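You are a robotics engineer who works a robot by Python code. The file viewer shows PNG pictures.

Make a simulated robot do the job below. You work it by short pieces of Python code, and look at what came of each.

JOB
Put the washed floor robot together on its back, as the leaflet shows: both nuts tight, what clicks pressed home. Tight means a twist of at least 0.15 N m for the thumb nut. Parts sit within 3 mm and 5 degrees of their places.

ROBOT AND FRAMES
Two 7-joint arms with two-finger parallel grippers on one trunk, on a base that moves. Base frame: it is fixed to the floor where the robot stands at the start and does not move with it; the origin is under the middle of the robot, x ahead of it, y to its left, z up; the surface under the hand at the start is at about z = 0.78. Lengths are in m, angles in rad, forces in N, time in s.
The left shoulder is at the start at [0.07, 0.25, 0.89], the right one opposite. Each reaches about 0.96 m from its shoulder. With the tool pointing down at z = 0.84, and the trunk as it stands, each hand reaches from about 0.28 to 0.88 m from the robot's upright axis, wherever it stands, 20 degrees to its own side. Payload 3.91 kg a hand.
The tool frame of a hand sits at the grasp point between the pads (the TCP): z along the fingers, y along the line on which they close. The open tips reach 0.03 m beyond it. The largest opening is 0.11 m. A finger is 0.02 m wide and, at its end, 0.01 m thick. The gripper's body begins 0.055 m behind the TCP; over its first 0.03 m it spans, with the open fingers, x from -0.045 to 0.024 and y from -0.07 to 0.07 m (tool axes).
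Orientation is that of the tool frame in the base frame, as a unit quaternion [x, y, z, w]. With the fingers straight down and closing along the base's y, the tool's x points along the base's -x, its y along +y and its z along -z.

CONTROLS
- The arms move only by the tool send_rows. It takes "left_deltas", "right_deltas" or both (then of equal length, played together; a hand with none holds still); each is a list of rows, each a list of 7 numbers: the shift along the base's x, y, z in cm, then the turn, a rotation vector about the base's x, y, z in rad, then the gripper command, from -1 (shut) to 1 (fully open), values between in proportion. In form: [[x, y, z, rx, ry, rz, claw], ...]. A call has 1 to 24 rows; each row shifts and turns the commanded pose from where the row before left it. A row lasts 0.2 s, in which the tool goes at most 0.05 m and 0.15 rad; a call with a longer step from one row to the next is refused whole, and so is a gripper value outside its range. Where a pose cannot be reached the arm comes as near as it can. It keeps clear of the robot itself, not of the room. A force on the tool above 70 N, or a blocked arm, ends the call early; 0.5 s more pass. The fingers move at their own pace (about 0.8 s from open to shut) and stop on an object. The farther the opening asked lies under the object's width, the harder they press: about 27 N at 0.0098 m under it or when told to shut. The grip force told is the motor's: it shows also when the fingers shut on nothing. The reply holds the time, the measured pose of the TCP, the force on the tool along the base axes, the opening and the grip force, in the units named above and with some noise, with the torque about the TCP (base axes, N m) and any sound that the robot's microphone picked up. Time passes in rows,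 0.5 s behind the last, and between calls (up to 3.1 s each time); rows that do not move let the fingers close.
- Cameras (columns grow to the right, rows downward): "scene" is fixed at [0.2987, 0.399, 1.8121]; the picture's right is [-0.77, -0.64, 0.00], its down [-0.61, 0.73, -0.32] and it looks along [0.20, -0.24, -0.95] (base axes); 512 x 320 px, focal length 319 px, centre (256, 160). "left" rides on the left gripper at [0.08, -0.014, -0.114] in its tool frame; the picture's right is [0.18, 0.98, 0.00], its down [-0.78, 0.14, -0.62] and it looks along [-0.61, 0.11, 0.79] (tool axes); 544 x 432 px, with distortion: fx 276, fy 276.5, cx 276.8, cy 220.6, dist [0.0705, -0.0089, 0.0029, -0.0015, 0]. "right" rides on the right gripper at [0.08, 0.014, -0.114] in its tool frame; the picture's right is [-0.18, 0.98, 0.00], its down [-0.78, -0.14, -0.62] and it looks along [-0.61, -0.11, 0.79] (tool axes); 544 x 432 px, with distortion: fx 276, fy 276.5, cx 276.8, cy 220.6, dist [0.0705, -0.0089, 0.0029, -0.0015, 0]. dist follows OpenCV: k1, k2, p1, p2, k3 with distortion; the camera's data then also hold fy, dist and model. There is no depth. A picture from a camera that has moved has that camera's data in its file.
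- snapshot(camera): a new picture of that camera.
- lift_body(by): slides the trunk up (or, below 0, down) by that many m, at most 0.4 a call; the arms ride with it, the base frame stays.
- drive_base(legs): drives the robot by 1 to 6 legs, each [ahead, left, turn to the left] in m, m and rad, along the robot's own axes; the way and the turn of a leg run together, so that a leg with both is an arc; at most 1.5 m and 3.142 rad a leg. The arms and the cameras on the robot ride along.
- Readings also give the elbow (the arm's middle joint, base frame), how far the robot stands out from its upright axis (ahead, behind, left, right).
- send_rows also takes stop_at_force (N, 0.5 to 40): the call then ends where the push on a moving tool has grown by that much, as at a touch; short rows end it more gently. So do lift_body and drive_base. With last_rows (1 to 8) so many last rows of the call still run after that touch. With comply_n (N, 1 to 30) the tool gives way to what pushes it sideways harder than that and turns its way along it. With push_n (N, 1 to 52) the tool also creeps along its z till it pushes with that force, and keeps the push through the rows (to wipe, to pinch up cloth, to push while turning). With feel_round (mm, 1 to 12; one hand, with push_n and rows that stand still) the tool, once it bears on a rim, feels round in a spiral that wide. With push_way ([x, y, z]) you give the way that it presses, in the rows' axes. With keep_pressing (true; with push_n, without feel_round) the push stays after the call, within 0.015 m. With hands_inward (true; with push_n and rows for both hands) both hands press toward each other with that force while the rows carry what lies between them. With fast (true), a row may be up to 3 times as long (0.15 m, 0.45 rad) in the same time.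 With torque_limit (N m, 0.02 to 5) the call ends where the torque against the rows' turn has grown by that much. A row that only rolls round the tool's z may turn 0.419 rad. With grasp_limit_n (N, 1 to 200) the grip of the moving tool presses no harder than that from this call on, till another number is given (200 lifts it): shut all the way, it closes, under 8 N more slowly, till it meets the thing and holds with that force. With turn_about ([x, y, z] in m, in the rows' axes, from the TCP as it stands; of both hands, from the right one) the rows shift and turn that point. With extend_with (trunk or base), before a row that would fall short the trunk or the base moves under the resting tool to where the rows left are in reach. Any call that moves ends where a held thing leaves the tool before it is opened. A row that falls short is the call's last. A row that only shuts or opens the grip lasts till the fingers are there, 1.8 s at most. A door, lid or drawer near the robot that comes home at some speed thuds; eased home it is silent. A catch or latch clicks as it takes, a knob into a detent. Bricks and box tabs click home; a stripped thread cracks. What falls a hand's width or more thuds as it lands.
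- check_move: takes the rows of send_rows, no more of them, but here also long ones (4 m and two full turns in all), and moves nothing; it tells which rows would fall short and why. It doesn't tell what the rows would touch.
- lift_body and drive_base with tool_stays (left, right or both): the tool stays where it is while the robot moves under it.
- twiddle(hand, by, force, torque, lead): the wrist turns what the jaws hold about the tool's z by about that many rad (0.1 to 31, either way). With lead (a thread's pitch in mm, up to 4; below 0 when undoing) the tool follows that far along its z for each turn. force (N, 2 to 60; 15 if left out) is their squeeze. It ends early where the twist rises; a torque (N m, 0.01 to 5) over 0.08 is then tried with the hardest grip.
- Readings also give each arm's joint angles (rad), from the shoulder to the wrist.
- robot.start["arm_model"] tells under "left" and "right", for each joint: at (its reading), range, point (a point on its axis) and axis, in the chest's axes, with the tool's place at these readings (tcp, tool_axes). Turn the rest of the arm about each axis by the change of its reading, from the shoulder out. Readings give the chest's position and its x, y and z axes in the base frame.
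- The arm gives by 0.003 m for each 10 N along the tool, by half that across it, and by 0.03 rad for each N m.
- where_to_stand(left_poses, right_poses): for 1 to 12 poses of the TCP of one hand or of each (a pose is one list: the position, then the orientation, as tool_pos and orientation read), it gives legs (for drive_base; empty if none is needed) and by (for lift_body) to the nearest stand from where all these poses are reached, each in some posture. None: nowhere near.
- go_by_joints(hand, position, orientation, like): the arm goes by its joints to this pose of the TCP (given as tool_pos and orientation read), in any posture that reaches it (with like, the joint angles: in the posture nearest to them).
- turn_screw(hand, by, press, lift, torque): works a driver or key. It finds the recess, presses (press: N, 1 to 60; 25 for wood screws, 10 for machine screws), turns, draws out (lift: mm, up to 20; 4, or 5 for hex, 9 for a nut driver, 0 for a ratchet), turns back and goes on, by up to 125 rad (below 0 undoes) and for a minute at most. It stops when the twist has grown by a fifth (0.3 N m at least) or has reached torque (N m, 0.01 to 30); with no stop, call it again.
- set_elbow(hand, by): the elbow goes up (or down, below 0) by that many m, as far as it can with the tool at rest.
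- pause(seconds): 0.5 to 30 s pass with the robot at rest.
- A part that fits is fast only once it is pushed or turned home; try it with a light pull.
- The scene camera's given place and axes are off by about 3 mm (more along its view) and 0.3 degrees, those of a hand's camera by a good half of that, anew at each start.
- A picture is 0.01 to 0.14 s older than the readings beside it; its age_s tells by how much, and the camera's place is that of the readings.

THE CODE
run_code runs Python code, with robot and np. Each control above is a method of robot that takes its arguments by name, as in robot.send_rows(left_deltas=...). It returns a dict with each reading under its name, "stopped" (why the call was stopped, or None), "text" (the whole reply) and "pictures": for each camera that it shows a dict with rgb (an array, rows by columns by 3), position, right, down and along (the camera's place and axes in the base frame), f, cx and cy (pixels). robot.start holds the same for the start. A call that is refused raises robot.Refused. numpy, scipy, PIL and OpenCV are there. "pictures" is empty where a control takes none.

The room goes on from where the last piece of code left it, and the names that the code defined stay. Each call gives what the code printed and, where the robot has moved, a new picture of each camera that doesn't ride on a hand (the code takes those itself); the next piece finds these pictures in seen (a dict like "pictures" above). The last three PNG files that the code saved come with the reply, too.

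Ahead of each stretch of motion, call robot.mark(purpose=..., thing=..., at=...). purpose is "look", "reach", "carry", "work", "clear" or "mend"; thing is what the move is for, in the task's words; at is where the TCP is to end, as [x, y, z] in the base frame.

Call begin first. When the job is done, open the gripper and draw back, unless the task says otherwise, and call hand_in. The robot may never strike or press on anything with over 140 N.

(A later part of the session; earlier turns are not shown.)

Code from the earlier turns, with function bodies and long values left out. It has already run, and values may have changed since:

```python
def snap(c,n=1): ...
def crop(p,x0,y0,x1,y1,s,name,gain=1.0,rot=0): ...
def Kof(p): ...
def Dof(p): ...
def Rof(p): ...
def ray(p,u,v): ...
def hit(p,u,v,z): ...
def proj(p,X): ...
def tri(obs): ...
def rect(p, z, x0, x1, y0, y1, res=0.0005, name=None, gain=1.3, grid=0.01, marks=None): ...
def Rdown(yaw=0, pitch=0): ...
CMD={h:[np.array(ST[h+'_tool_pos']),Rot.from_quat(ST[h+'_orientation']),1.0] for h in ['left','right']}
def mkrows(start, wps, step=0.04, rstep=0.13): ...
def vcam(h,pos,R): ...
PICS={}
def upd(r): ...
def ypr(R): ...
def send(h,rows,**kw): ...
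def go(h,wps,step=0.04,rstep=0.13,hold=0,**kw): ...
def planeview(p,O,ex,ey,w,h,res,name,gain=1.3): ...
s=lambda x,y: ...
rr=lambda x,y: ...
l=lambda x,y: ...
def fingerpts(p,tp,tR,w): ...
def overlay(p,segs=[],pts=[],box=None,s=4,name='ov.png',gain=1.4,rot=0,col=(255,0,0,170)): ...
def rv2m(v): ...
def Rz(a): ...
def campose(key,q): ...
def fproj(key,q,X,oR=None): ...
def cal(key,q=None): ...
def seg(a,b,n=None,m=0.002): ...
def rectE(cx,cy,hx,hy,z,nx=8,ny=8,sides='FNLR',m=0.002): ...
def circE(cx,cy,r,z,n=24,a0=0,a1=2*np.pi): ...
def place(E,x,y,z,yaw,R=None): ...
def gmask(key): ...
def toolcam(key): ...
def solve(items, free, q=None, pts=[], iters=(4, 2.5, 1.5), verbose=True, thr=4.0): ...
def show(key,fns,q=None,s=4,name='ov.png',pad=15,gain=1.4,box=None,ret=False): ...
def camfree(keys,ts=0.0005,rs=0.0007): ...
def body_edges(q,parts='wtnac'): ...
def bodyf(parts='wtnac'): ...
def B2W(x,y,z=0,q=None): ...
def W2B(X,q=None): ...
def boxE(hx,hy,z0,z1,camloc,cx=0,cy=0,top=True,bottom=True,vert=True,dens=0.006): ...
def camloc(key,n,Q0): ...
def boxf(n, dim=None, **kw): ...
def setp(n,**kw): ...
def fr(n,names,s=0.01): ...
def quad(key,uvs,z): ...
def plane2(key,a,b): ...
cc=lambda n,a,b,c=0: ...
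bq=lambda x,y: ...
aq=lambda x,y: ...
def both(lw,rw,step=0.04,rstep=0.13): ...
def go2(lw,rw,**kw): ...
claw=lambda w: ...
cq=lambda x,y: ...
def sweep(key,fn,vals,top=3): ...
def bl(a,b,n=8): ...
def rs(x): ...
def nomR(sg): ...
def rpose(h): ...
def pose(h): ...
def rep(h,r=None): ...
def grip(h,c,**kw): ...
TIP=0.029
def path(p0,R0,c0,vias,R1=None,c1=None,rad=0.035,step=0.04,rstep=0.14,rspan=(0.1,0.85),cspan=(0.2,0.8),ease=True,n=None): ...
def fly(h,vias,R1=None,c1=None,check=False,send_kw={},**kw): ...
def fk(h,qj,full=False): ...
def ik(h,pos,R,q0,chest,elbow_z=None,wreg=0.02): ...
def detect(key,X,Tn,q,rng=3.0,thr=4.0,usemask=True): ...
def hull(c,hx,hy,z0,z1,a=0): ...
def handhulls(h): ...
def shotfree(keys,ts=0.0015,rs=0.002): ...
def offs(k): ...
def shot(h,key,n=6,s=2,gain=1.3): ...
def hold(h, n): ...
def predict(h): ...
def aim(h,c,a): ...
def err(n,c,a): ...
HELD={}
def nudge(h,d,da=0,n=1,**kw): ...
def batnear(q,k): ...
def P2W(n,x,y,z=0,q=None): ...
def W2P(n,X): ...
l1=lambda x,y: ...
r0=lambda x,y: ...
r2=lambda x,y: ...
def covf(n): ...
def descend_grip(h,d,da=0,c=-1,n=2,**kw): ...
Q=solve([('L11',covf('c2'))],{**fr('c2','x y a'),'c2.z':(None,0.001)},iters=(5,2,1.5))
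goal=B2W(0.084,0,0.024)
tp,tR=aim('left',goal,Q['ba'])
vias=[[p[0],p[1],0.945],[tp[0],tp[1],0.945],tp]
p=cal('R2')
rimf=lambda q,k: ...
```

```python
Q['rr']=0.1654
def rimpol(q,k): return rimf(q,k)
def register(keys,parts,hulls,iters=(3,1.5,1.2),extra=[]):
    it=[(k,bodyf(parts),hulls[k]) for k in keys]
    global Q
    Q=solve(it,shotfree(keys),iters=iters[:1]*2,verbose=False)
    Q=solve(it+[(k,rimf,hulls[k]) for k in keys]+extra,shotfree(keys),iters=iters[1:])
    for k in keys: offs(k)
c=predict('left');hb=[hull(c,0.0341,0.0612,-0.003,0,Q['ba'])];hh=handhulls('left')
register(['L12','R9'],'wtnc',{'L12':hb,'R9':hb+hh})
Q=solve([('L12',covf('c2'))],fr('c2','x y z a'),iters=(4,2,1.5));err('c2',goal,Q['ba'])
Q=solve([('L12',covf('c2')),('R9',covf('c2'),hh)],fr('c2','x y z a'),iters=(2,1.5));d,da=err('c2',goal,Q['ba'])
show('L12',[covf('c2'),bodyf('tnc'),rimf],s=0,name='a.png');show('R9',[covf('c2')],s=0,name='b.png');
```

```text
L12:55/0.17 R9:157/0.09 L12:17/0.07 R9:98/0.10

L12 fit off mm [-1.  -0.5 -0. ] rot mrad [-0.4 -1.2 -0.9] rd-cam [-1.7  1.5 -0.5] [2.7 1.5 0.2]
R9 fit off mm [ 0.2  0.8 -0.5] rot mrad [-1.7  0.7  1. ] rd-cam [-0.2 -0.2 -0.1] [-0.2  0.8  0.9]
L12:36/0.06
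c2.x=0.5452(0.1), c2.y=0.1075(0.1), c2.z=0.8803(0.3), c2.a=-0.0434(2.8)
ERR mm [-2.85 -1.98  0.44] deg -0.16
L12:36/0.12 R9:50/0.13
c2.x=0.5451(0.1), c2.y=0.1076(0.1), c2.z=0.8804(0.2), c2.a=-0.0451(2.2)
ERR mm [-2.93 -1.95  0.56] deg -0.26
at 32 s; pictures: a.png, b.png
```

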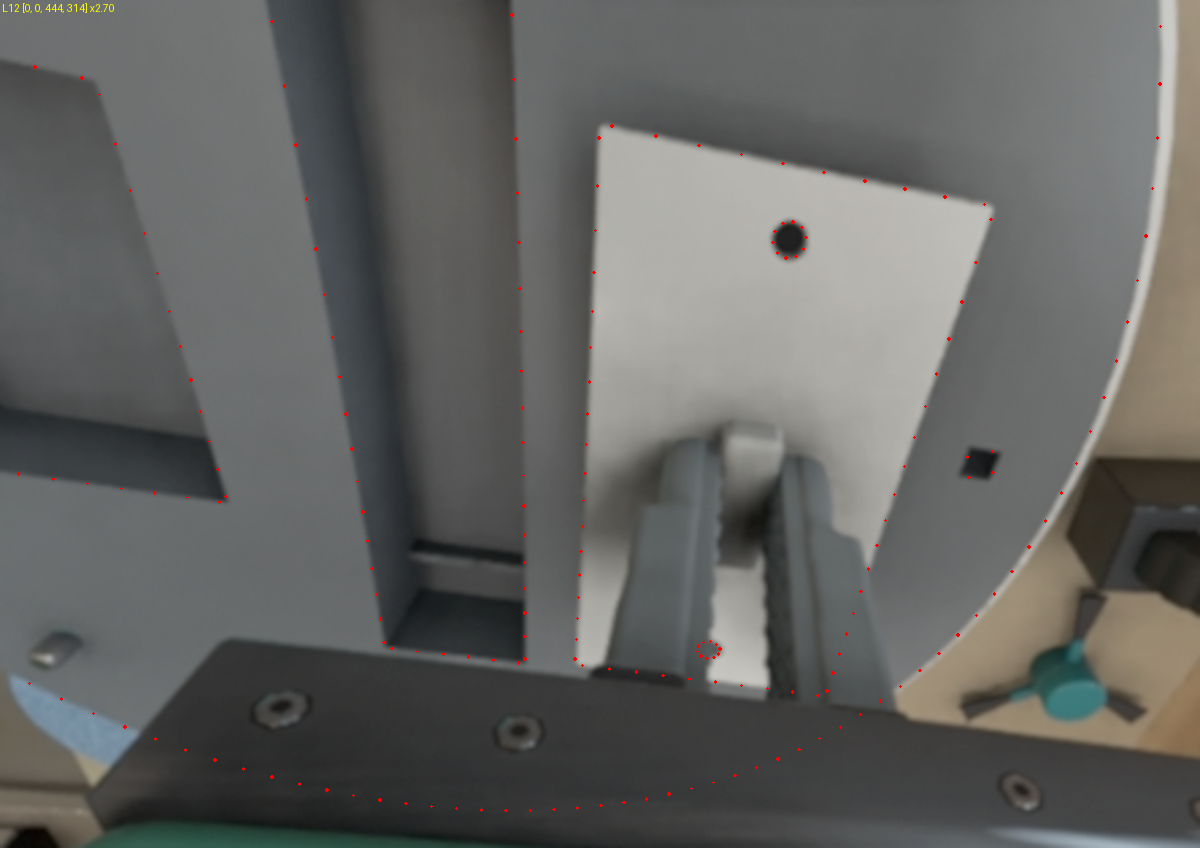

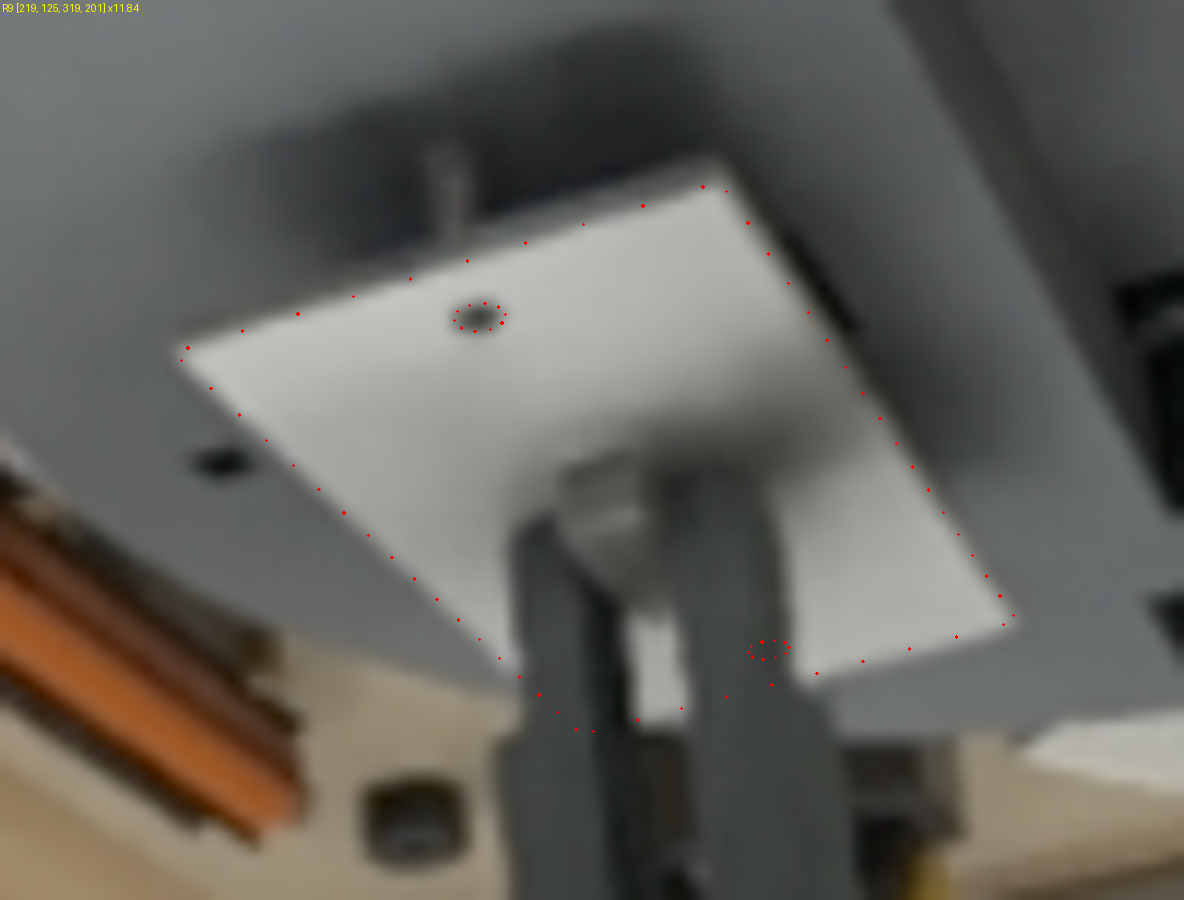

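```python
CNT={'left':20,'right':20,'scene':20}
def ns(h,s=0,n=6):
    CNT[h]+=1;k={'left':'L','right':'R','scene':'S'}[h]+str(CNT[h]);shot(h,k,n=n,s=s);return k
def loc_cover():
    global Q
    kl,kr=ns('left'),ns('right')
    c=predict('left');hb=[hull(c,0.0341,0.0612,-0.003,0,Q['ba'])];hh=handhulls('left')
    register([kl,kr],'wtnc',{kl:hb,kr:hb+hh})
    Q=solve([(kl,covf('c2')),(kr,covf('c2'),hh)],fr('c2','x y z a'),iters=(4,2,1.5));d,da=err('c2',B2W(0.084,0,0.003),Q['ba'])
    show(kl,[covf('c2')],s=0,name='a.png',pad=30);show(kr,[covf('c2')],s=0,name='b.png');return d,da
r=nudge('left',[-d[0],-d[1],-0.0045],-da*0.8)
d,da=loc_cover()
```

```text
left t 32.9 pos [0.5503 0.111  0.9064] ypr [-92.02   0.1   -0.14] (rd [0.5497 0.1111 0.9063] ) F [-0.5, 0.6, -0.9] T [0.0, -0.01, 0.01] w 0.0111 gf 26.7 | stopped: None
L21:55/0.18 R21:157/0.08 L21:16/0.08 R21:96/0.12

L21 fit off mm [-1.3 -0.5  0. ] rot mrad [-0.3 -1.4  0.2] rd-cam [-0.6  0.1 -0.1] [-0.3 -1.   1.3]
R21 fit off mm [ 0.1  0.6 -0.3] rot mrad [-1.7  0.7  1. ] rd-cam [-0.3 -0.2 -0. ] [-0.5  0.3  1.2]
L21:36/0.13 R21:50/0.13
c2.x=0.5489(0.1), c2.y=0.1101(0.1), c2.z=0.8759(0.2), c2.a=-0.0359(2.2)
ERR mm [ 0.89  0.56 17.08] deg 0.26
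at 33 s; pictures: scene, a.png, b.png
```

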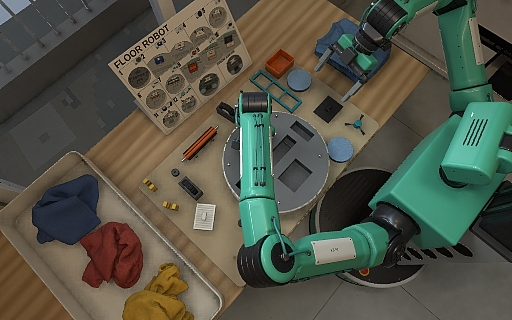

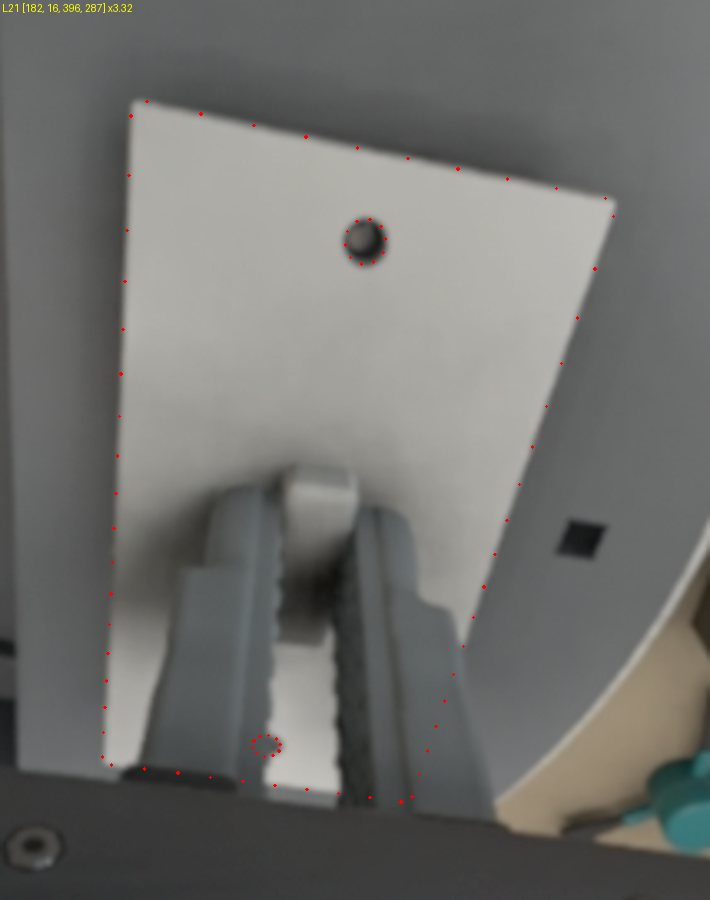

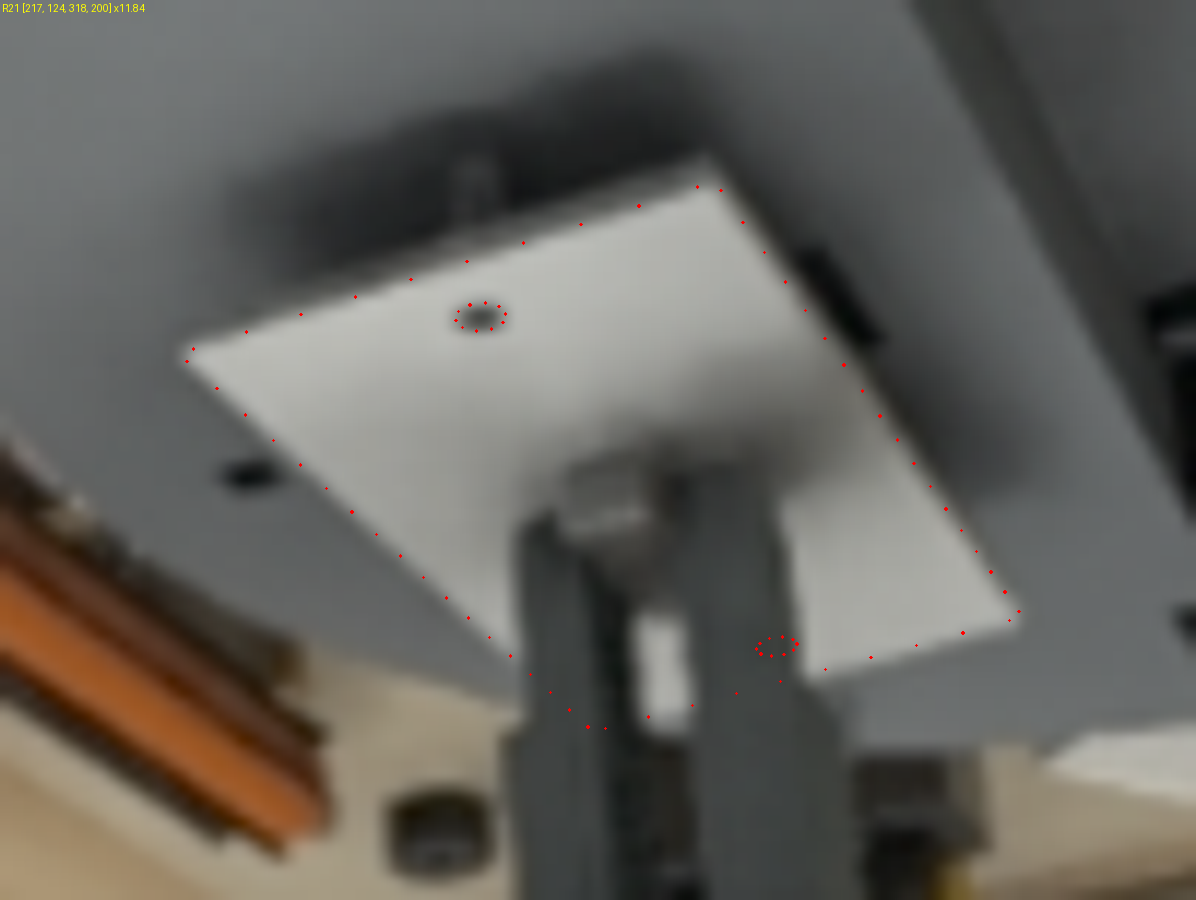

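```python
def sink(h,dxy,da,depth,first=0.002,stepz=0.004,f=6,**kw):
    c=float(CMD[h][2]);rows=[[float(dxy[0]*100),float(dxy[1]*100),0,0,0,float(da),c]] if np.hypot(*dxy[:2])>1e-4 or abs(da)>1e-3 else []
    rows+=[[0,0,-first*100,0,0,0,c]]*2;rem=depth-2*first;n=int(np.ceil(rem/stepz));rows+=[[0,0,float(-rem/n*100),0,0,0,c]]*n
    return send(h,rows,stop_at_force=f,**kw)
robot.mark(purpose='carry',thing='battery cover',at=[0.548,0.1095,0.889])
r=sink('left',-d[:2]*0.65,-da*0.6,0.0195,f=5)
d,da=loc_cover()
```

```text
left t 35.2 pos [0.55   0.111  0.8905] ypr [-92.4   -0.07   0.14] (rd [0.5488 0.1123 0.8898] ) F [-0.5, -0.6, -0.6] T [0.01, -0.01, 0.04] w 0.0111 gf 27.2 | stopped: stopped in row 7 (left hand): the force on the tool changed by as much as was asked; the commanded pose now lies on the row's line, as far along as the tool got
   >> stopped in row 7 (left hand): the force on the tool changed by as much as was asked; the commanded pose now lies on the row's line, as far along as the tool got
L22:47/0.19 R22:160/0.08 L22:16/0.17 R22:91/0.08

L22 fit off mm [-1.5 -0.6 -0.5] rot mrad [-0.6 -1.2 -0.1] rd-cam [-1.2  1.3 -0.7] [-0.1  1.  -0.5]
R22 fit off mm [-0.   0.6 -0.5] rot mrad [-1.5  0.3  1. ] rd-cam [-0.2 -0.2 -0.1] [-0.6  0.4  1.1]
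L22:33/0.23 R22:50/0.07
c2.x=0.5487(0.1), c2.y=0.1097(0.1), c2.z=0.8597(0.2), c2.a=-0.0425(2.2)
ERR mm [0.66 0.18 0.87] deg -0.11
at 35 s; pictures: scene, a.png, b.png
```

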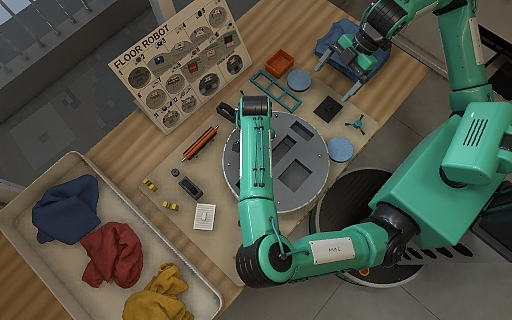

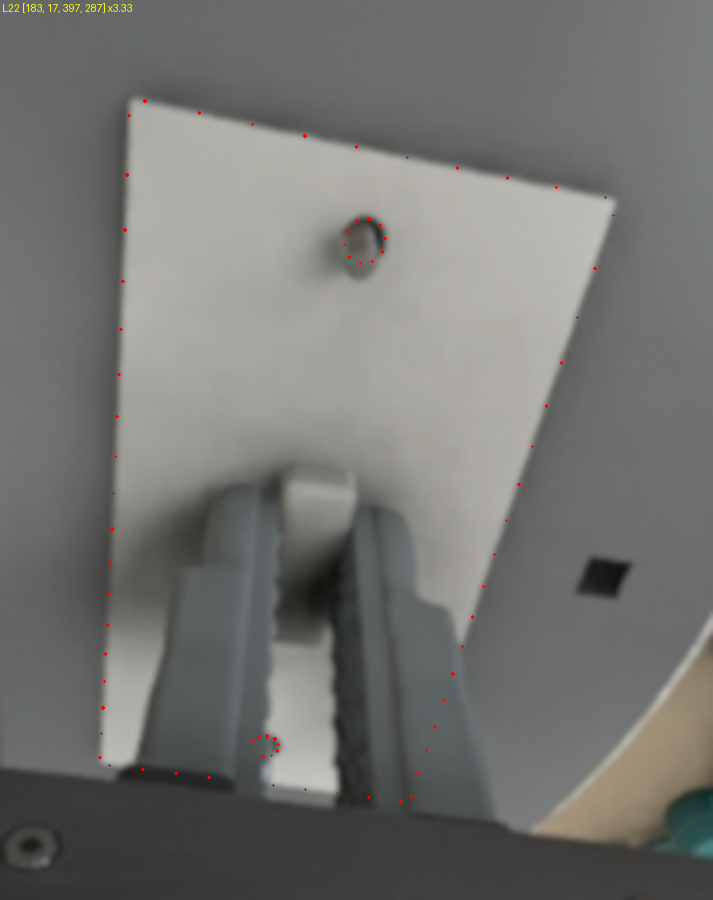

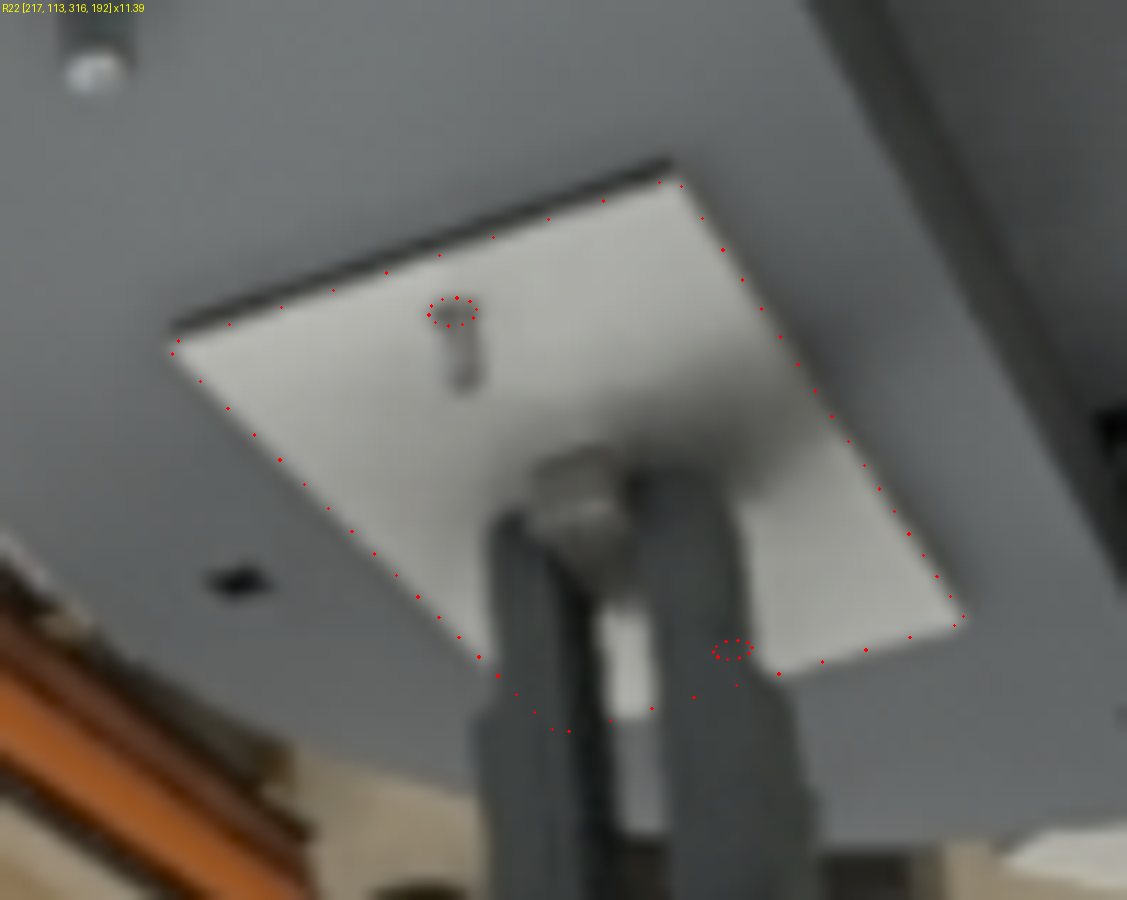

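```python
def cylf(n,dim=None,hole=True,bottom=True,nt=36):
    dim=dim or n;Q0=dict(Q)
    def f(q,k):
        cl=np.array(PICS[k]['position'])-[Q0[n+'.x'],Q0[n+'.y'],0];a=np.arctan2(cl[1],cl[0])
        E=circE(0,0,q[dim+'.r'],0,nt)
        if bottom: E+=circE(0,0,q[dim+'.r'],-q[dim+'.h'],nt//3,a-1.2,a+1.2)
        if hole: E+=circE(0,0,q[dim+'.hr'],0,8)
        return place(E,q[n+'.x'],q[n+'.y'],q[n+'.z'],0)
    return f
X,e_=tri([(cal('L1'),230+370/12,170+398/12),(cal('R0'),*bq(328,1040)),(cal('L0b'),*aq(579,801))]);print(X,e_)
setp('n1',x=X[0],y=X[1],z=X[2],a=0);setp('nut',r=0.0115,h=0.012,hr=0.0025)
Q=solve([(k,cylf('n1','nut')) for k in['L1','R0','L0b']],{**fr('n1','x y z'),**fr('nut','r h hr',0.003)},iters=(2,1.5))
X,e_=tri([(cal('L1'),1066/2,446/2),(cal('S1'),*cq(316,436)),(cal('L0b'),*aq(535,115))]);print(X,e_)
setp('n2',x=X[0],y=X[1],z=Q['n1.z'],a=0)
Q=solve([(k,cylf('n2','nut',hole=False)) for k in['S1','R2','L0b']],{**fr('n2','x y')},iters=(2,1.5))
show('L1',[cylf('n1','nut')],s=0,name='a.png');show('R0',[cylf('n1','nut')],s=0,name='b.png');show('R2',[cylf('n2','nut')],s=0,name='c.png');
```

```text
[0.4232 0.3296 0.8065] [array([-0.1,  0. ]), array([-0. ,  0.4]), array([ 0. , -0.3])]
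L1:54/0.12 R0:54/0.15 L0b:56/0.22
n1.x=0.4232(0.1), n1.y=0.3295(0.1), n1.z=0.8063(0.2), nut.r=0.0119(0.1), nut.h=0.0122(0.4), nut.hr=0.0023(0.2)
[0.6977 0.3456 0.8075] [array([-0.6,  0. ]), array([-0.,  0.]), array([0. , 0.1])]
S1:48/0.16 R2:45/0.18 L0b:47/0.32
n2.x=0.6991(0.3), n2.y=0.3454(0.3)
at 35 s; pictures: a.png, b.png, c.png
```

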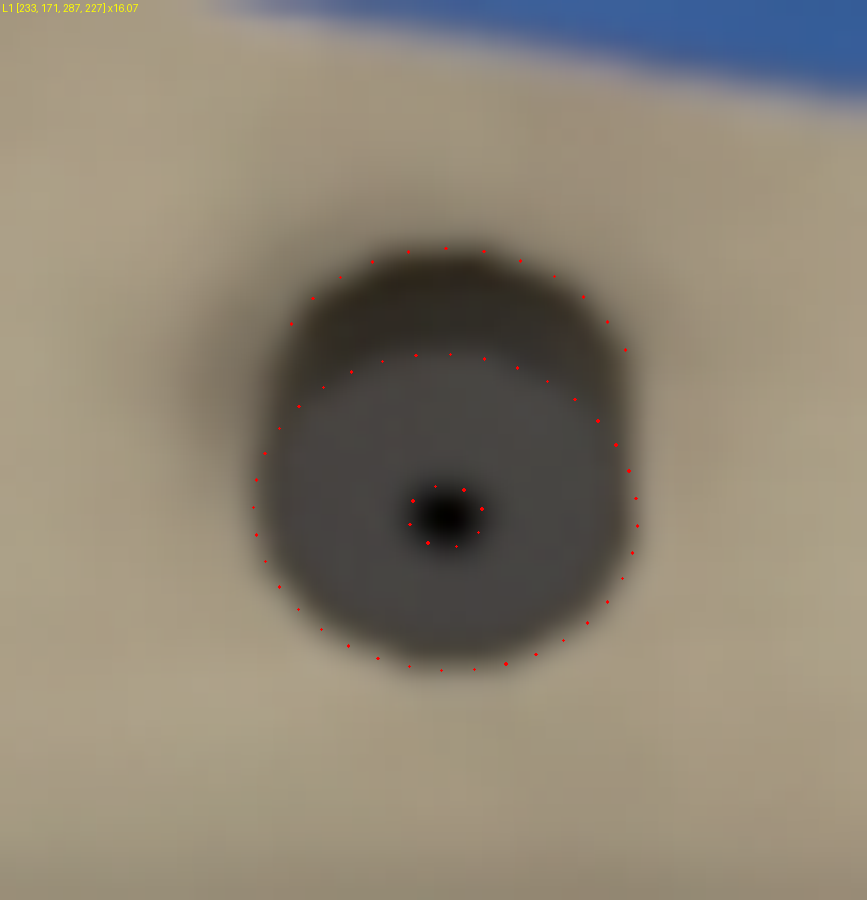

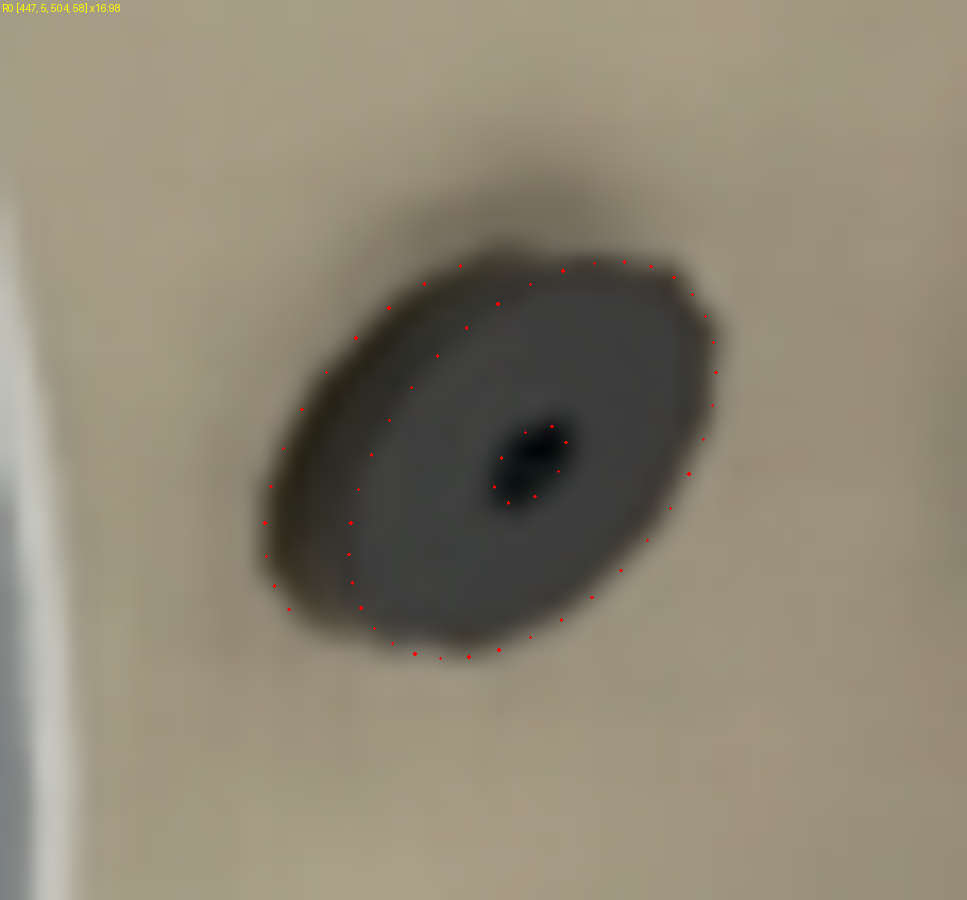

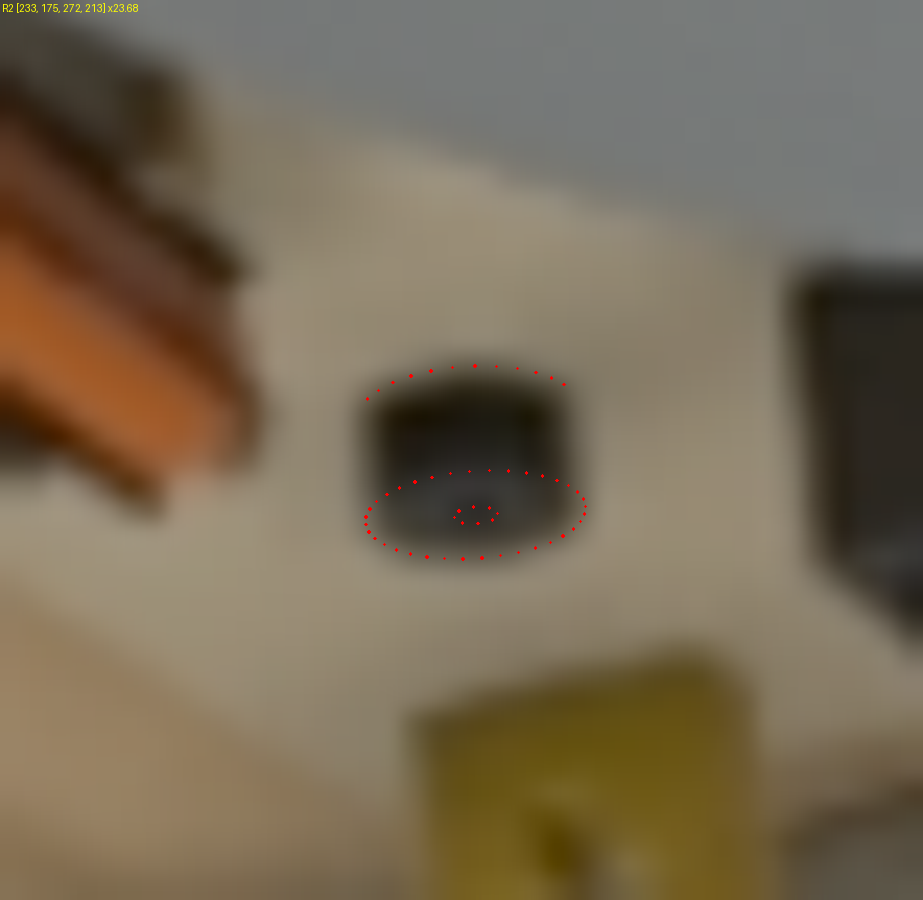

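```python
def release(h,w,dz=0.0):
    c=claw(w);c0=float(CMD[h][2]);rows=([[0,0,float(dz*100),0,0,0,c0]] if dz else [])+[[0,0,0,0,0,0,c]];CMD[h][2]=c
    return send(h,rows)
robot.mark(purpose='clear',thing='battery cover',at=[0.548,0.11,0.93])
r=release('left',0.022,-0.0008)
p,R=pose('left');n=np.array([Q['n1.x'],Q['n1.y'],0.85])
vias=[[p[0],p[1],0.935],[n[0],n[1],0.935],n]
fly('left',vias,Rdown(-np.pi/2),claw(0.042),check=True)
robot.mark(purpose='reach',thing='thumb nut',at=n.tolist())
r=fly('left',vias,Rdown(-np.pi/2),claw(0.042))
k=ns('left',2);kr=ns('right');crop(PICS[kr],220,110,340,210,8,'a.png',1.5)
setp('nh',x=Q['n1.x'],y=Q['n1.y'],z=Q['n1.z'],a=0)
Q=solve([(k,cylf('nh','nut'))],{**fr('nh','x y'),'nh.z':(None,0.0007)},iters=(4,2,1.5))
show(k,[cylf('nh','nut')],s=0,name='b.png');
```

```text
left t 36.1 pos [0.5507 0.1111 0.8882] ypr [-92.39  -0.16   0.11] (rd [0.5491 0.1132 0.8888] ) F [1.1, -0.3, -0.3] T [-0.03, 0.01, 0.01] w 0.0219 gf 0.0 | stopped: None
12 every row is in reach
left t 39.0 pos [0.4217 0.3304 0.8502] ypr [-90.09   0.11  -0.09] (rd [0.4219 0.3317 0.85  ] ) F [-0.9, 0.8, 0.1] T [0.05, -0.01, 0.0] w 0.042 gf 0.2 | stopped: None
L23:45/0.14
nh.x=0.4227(0.1), nh.y=0.3302(0.3), nh.z=0.8068(0.5)
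at 39 s; pictures: scene, L23.png, a.png, b.png
```

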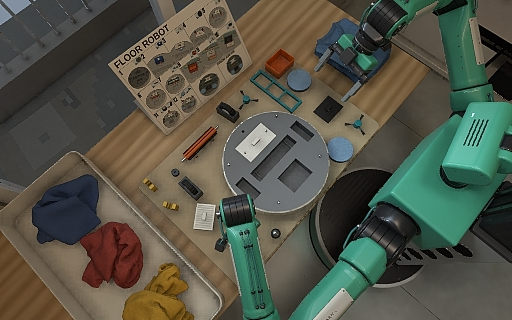

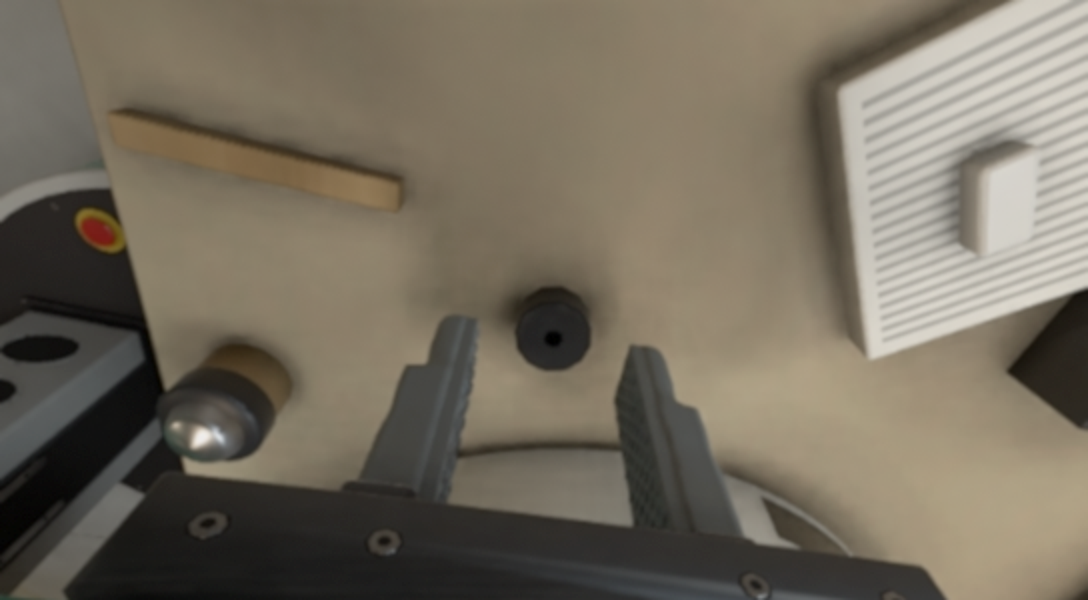

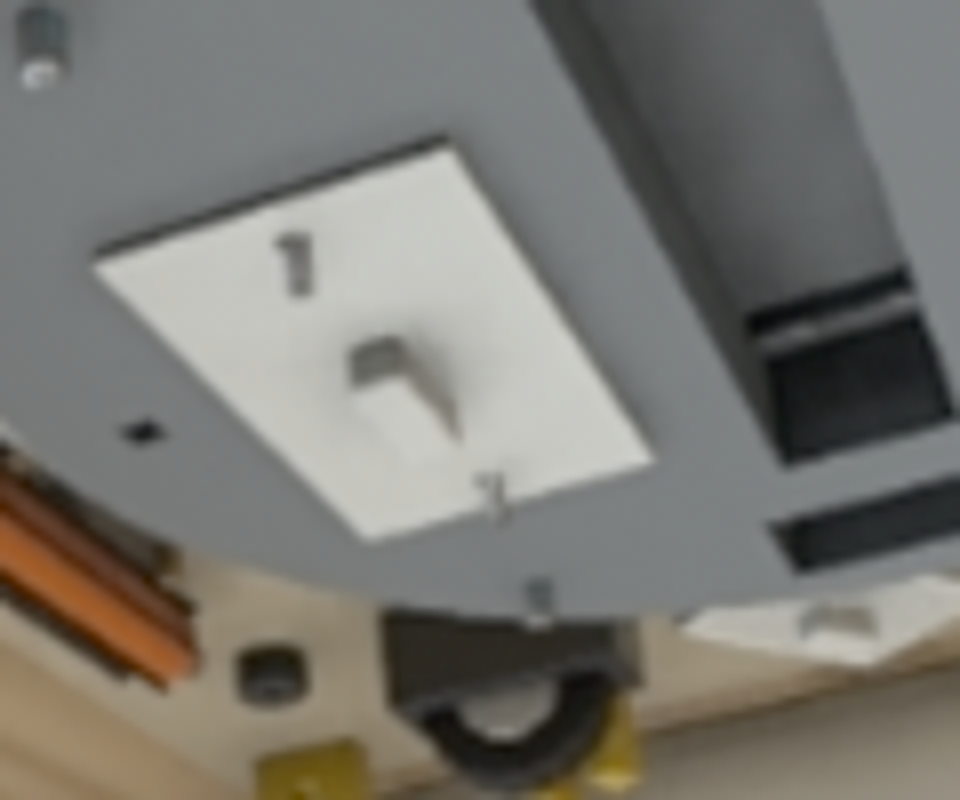

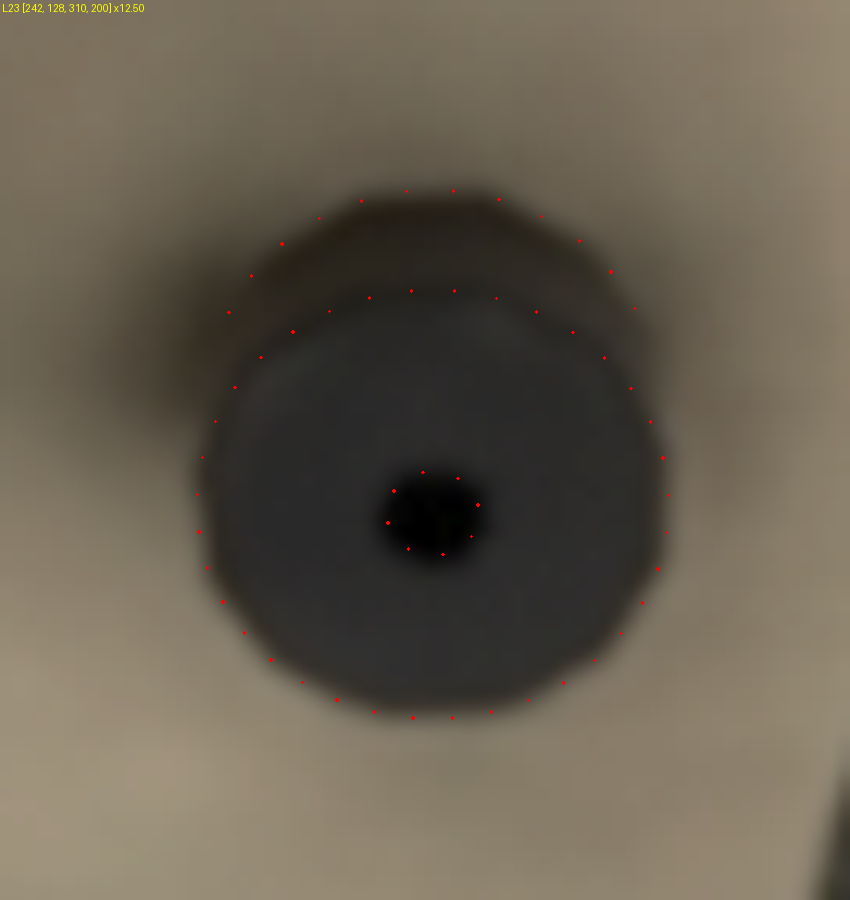

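```python
p,R=pose('left')
robot.mark(purpose='reach',thing='thumb nut',at=[0.4227,0.3302,0.827])
r=descend_grip('left',[(Q['nh.x']-p[0])*0.7,(Q['nh.y']-p[1]),Q['nh.z']-0.0085+TIP-p[2]])
k=ns('left')
Q=solve([(k,cylf('nh','nut'))],{**fr('nh','x y'),'nh.z':(0.8065,0.0005)},iters=(4,2,1.5))
hold('left','nh');print(HELD)
show(k,[cylf('nh','nut')],s=0,name='b.png',pad=30);
```

```text
left t 40.3 pos [0.4214 0.3292 0.8271] ypr [-90.15  -0.01  -0.07] (rd [0.4214 0.3302 0.8274] ) F [0.4, 0.6, -0.4] T [0.01, -0.01, 0.03] w 0.024 gf 26.4 | stopped: None
L24:31/0.13
nh.x=0.4212(0.2), nh.y=0.3299(0.3), nh.z=0.8067(0.4)
{'left': ('nh', array([ 0.0007, -0.0001,  0.0204]), np.float64(1.573456801587997))}
at 40 s; pictures: scene, b.png
```

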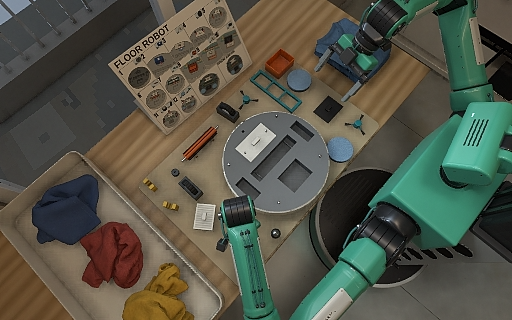

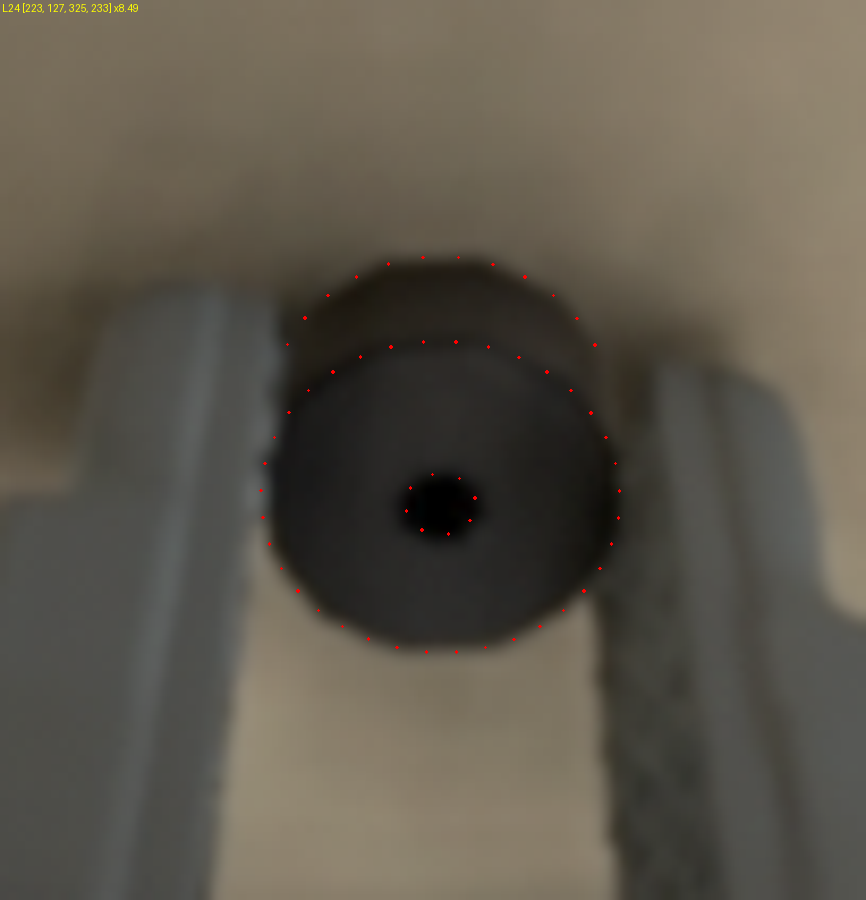

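```python
def aimR(h,c,R): return np.array(c)-R.apply(HELD[h][1])
SR=(0.084,-0.05);SL=(0.084,0.05)
goal=B2W(*SR,0.0315);tR=Rdown(-np.pi/2);tp=aimR('left',goal,tR);p,R=pose('left')
vias=[[p[0],p[1],0.94],[tp[0],tp[1],0.94],tp]
fly('left',vias,tR,check=True)
robot.mark(purpose='carry',thing='thumb nut',at=tp.tolist())
r=fly('left',vias,tR)
setp('c3',x=B2W(0.084,0)[0],y=B2W(0.084,0)[1],z=Q['bz']+0.003,a=Q['ba'])
kr0='R23';register([kr0],'wtnc',{kr0:[hull(B2W(0.084,0),0.035,0.062,0,0.004)]})
Q=solve([(kr0,covf('c3'))],{**fr('c3','x y a'),'c3.z':(None,0.0003)},iters=(2,1.5));err('c3',B2W(0.084,0,0.003),Q['ba'])
def loc_nut(S,other=[]):
    global Q
    kl,kr=ns('left',2),ns('right')
    c=predict('left');hb=[hull(c,0.012,0.012,-0.012,0)]+other;hh=handhulls('left');hc=[hull(B2W(0.084,0),0.035,0.062,0,0.004,Q['ba'])];hd=[hull(B2W(0.084,0),0.005,0.015,0,0.015,Q['ba'])]
    register([kl,kr],'wtnc',{kl:hb+hc,kr:hb+hh+hc})
    Q=solve([(kl,cylf('nh','nut'))],{**fr('nh','x y'),'nh.z':(c[2]+Q[kl+'.t2'],0.0004)},iters=(4,2,1.5));d,_=err('nh',B2W(*S,0.015),0)
    Q=solve([(kl,cylf('nh','nut')),(kr,cylf('nh','nut',hole=False),hh)],fr('nh','x y z'),iters=(1.5,1.5));d,_=err('nh',B2W(*S,0.015),0)
    stud=lambda q,k:place(circE(*S,0.0025,0.003,8)+circE(*S,0.0025,0.014,8),q['bx'],q['by'],q['bz'],q['ba'])
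    show(kl,[cylf('nh','nut'),stud,covf('c3')],s=0,name='a.png');show(kr,[cylf('nh','nut'),stud],s=0,name='b.png');return d
d=loc_nut(SR)
```

```text
13 every row is in reach
left t 43.3 pos [0.5486 0.0607 0.908 ] ypr [-89.65   0.28  -0.38] (rd [0.5469 0.0616 0.9083] ) F [-0.6, 0.0, -0.6] T [-0.02, -0.02, -0.03] w 0.024 gf 27.3 | stopped: None
R23:160/0.08 R23:109/0.16

R23 fit off mm [ 0.1  0.8 -0.4] rot mrad [-1.9  0.7  1. ] rd-cam [-0.2 -0.2 -0.1] [-0.2  0.5  1. ]
R23:76/0.12
c3.x=0.5492(0.2), c3.y=0.1110(0.5), c3.a=-0.0434(4.0), c3.z=0.8589(0.3)
ERR mm [1.14 1.5  0.06] deg -0.16
L25:53/0.19 R24:156/0.08 L25:17/0.15 R24:89/0.08

L25 fit off mm [-1.1 -0.3  0.2] rot mrad [-0.4 -1.4 -0.8] rd-cam [-1.7  0.9  0.3] [ 0.8 -0.9 -0.4]
R24 fit off mm [-0.   0.6 -0.5] rot mrad [-1.6  0.3  0.8] rd-cam [-0.2 -0.3 -0.1] [-1.   0.2  2.6]
L25:30/0.21
nh.x=0.5473(0.2), nh.y=0.0614(0.2), nh.z=0.8879(0.4)
ERR mm [ 1.31  1.84 17.05] deg 0.5
L25:31/0.23 R24:6/0.01
nh.x=0.5474(0.2), nh.y=0.0612(0.2), nh.z=0.8876(0.3)
ERR mm [ 1.37  1.68 16.77] deg 0.5
at 43 s; pictures: scene, L25.png, a.png, b.png
```

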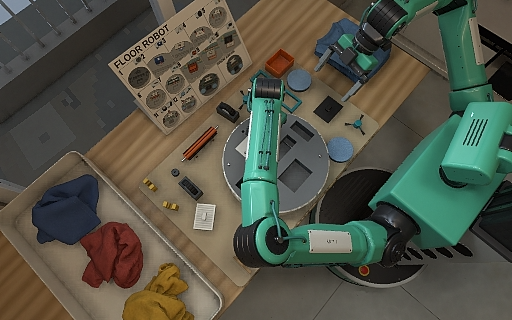

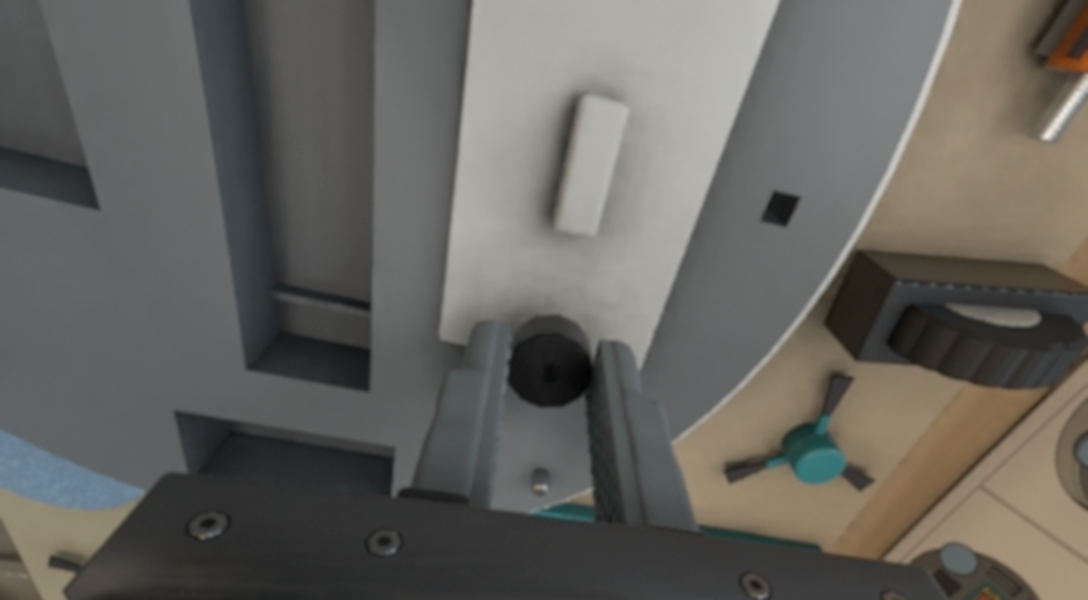

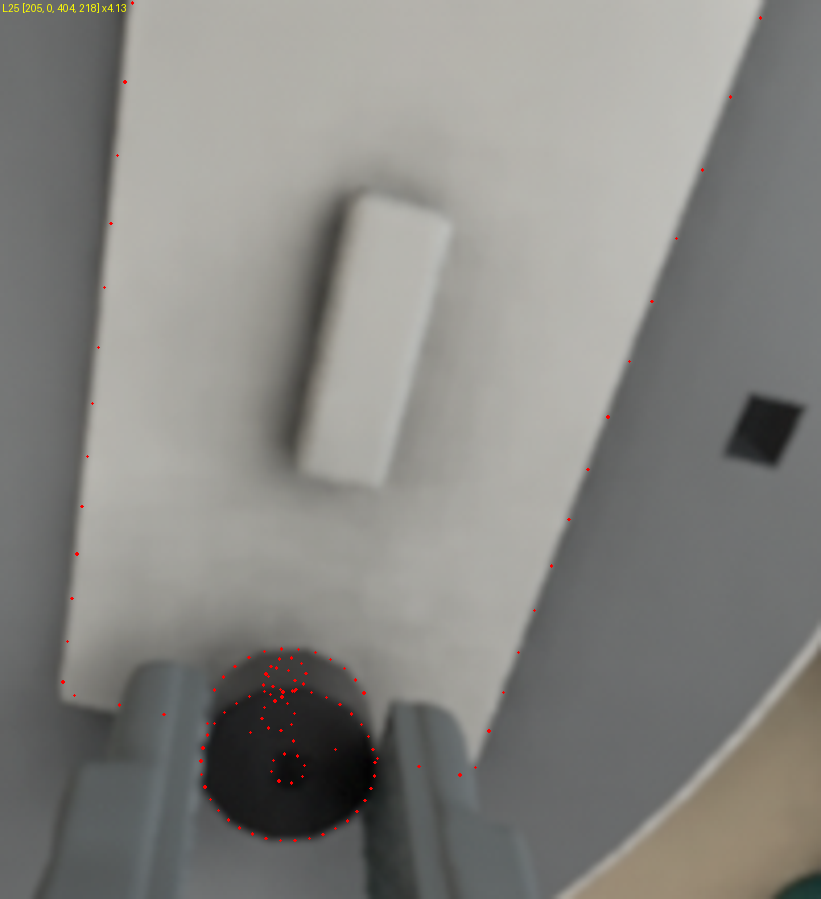

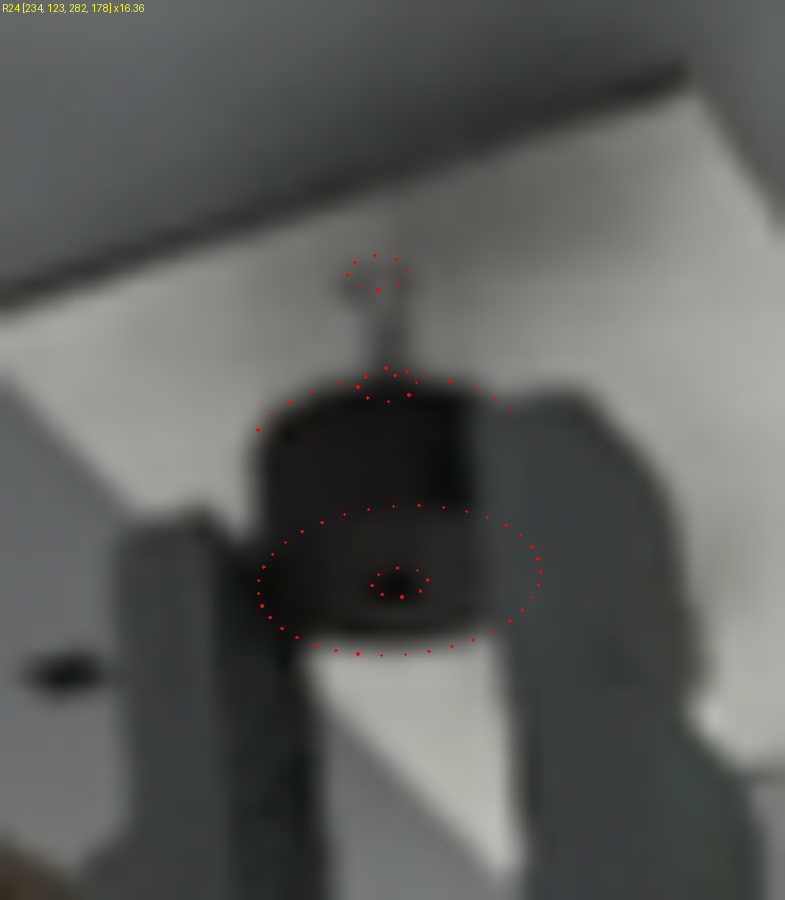

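```python
print(W2B(hit(cal('L7'),292.5,82.1,Q['bz']+0.014)),W2B(hit(cal('L7'),292.7,76.1,Q['bz'])))
robot.mark(purpose='carry',thing='thumb nut',at=[0.546,0.0596,0.90])
r=sink('left',-d[:2]*0.8,0,0.012,first=0.0015,stepz=0.0015,f=3)
d=loc_nut(SR)
```

```text
[0.0837 0.0494 0.014 ] [0.0843 0.0497 0.    ]
left t 45.2 pos [0.5456 0.0575 0.9054] ypr [-89.64   0.28  -0.26] (rd [0.5461 0.0581 0.9045] ) F [-0.7, 0.6, 0.8] T [-0.01, -0.01, 0.01] w 0.024 gf 26.2 | stopped: stopped in row 7 (left hand): the force on the tool changed by as much as was asked; the commanded pose now lies on the row's line, as far along as the tool got
   >> stopped in row 7 (left hand): the force on the tool changed by as much as was asked; the commanded pose now lies on the row's line, as far along as the tool got
L26:51/0.17 R25:156/0.08 L26:14/0.10 R25:88/0.08

L26 fit off mm [-0.3 -0.7 -1.3] rot mrad [-0.5 -0.7 -0.1] rd-cam [ 0.5  0.6 -0.9] [ 0.8  1.1 -0.6]
R25 fit off mm [-0.1  1.  -0.9] rot mrad [-2.3  0.5  0.9] rd-cam [-0.2  0.2 -0.7] [-2.1  0.8  2.5]
L26:32/0.25
nh.x=0.5450(0.2), nh.y=0.0578(0.2), nh.z=0.8839(0.4)
ERR mm [-0.97 -1.73 13.04] deg 0.51
L26:32/0.25 R25:8/0.08
nh.x=0.5451(0.2), nh.y=0.0576(0.2), nh.z=0.8835(0.3)
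ERR mm [-0.9  -1.94 12.66] deg 0.51
at 45 s; pictures: scene, L26.png, a.png, b.png
```

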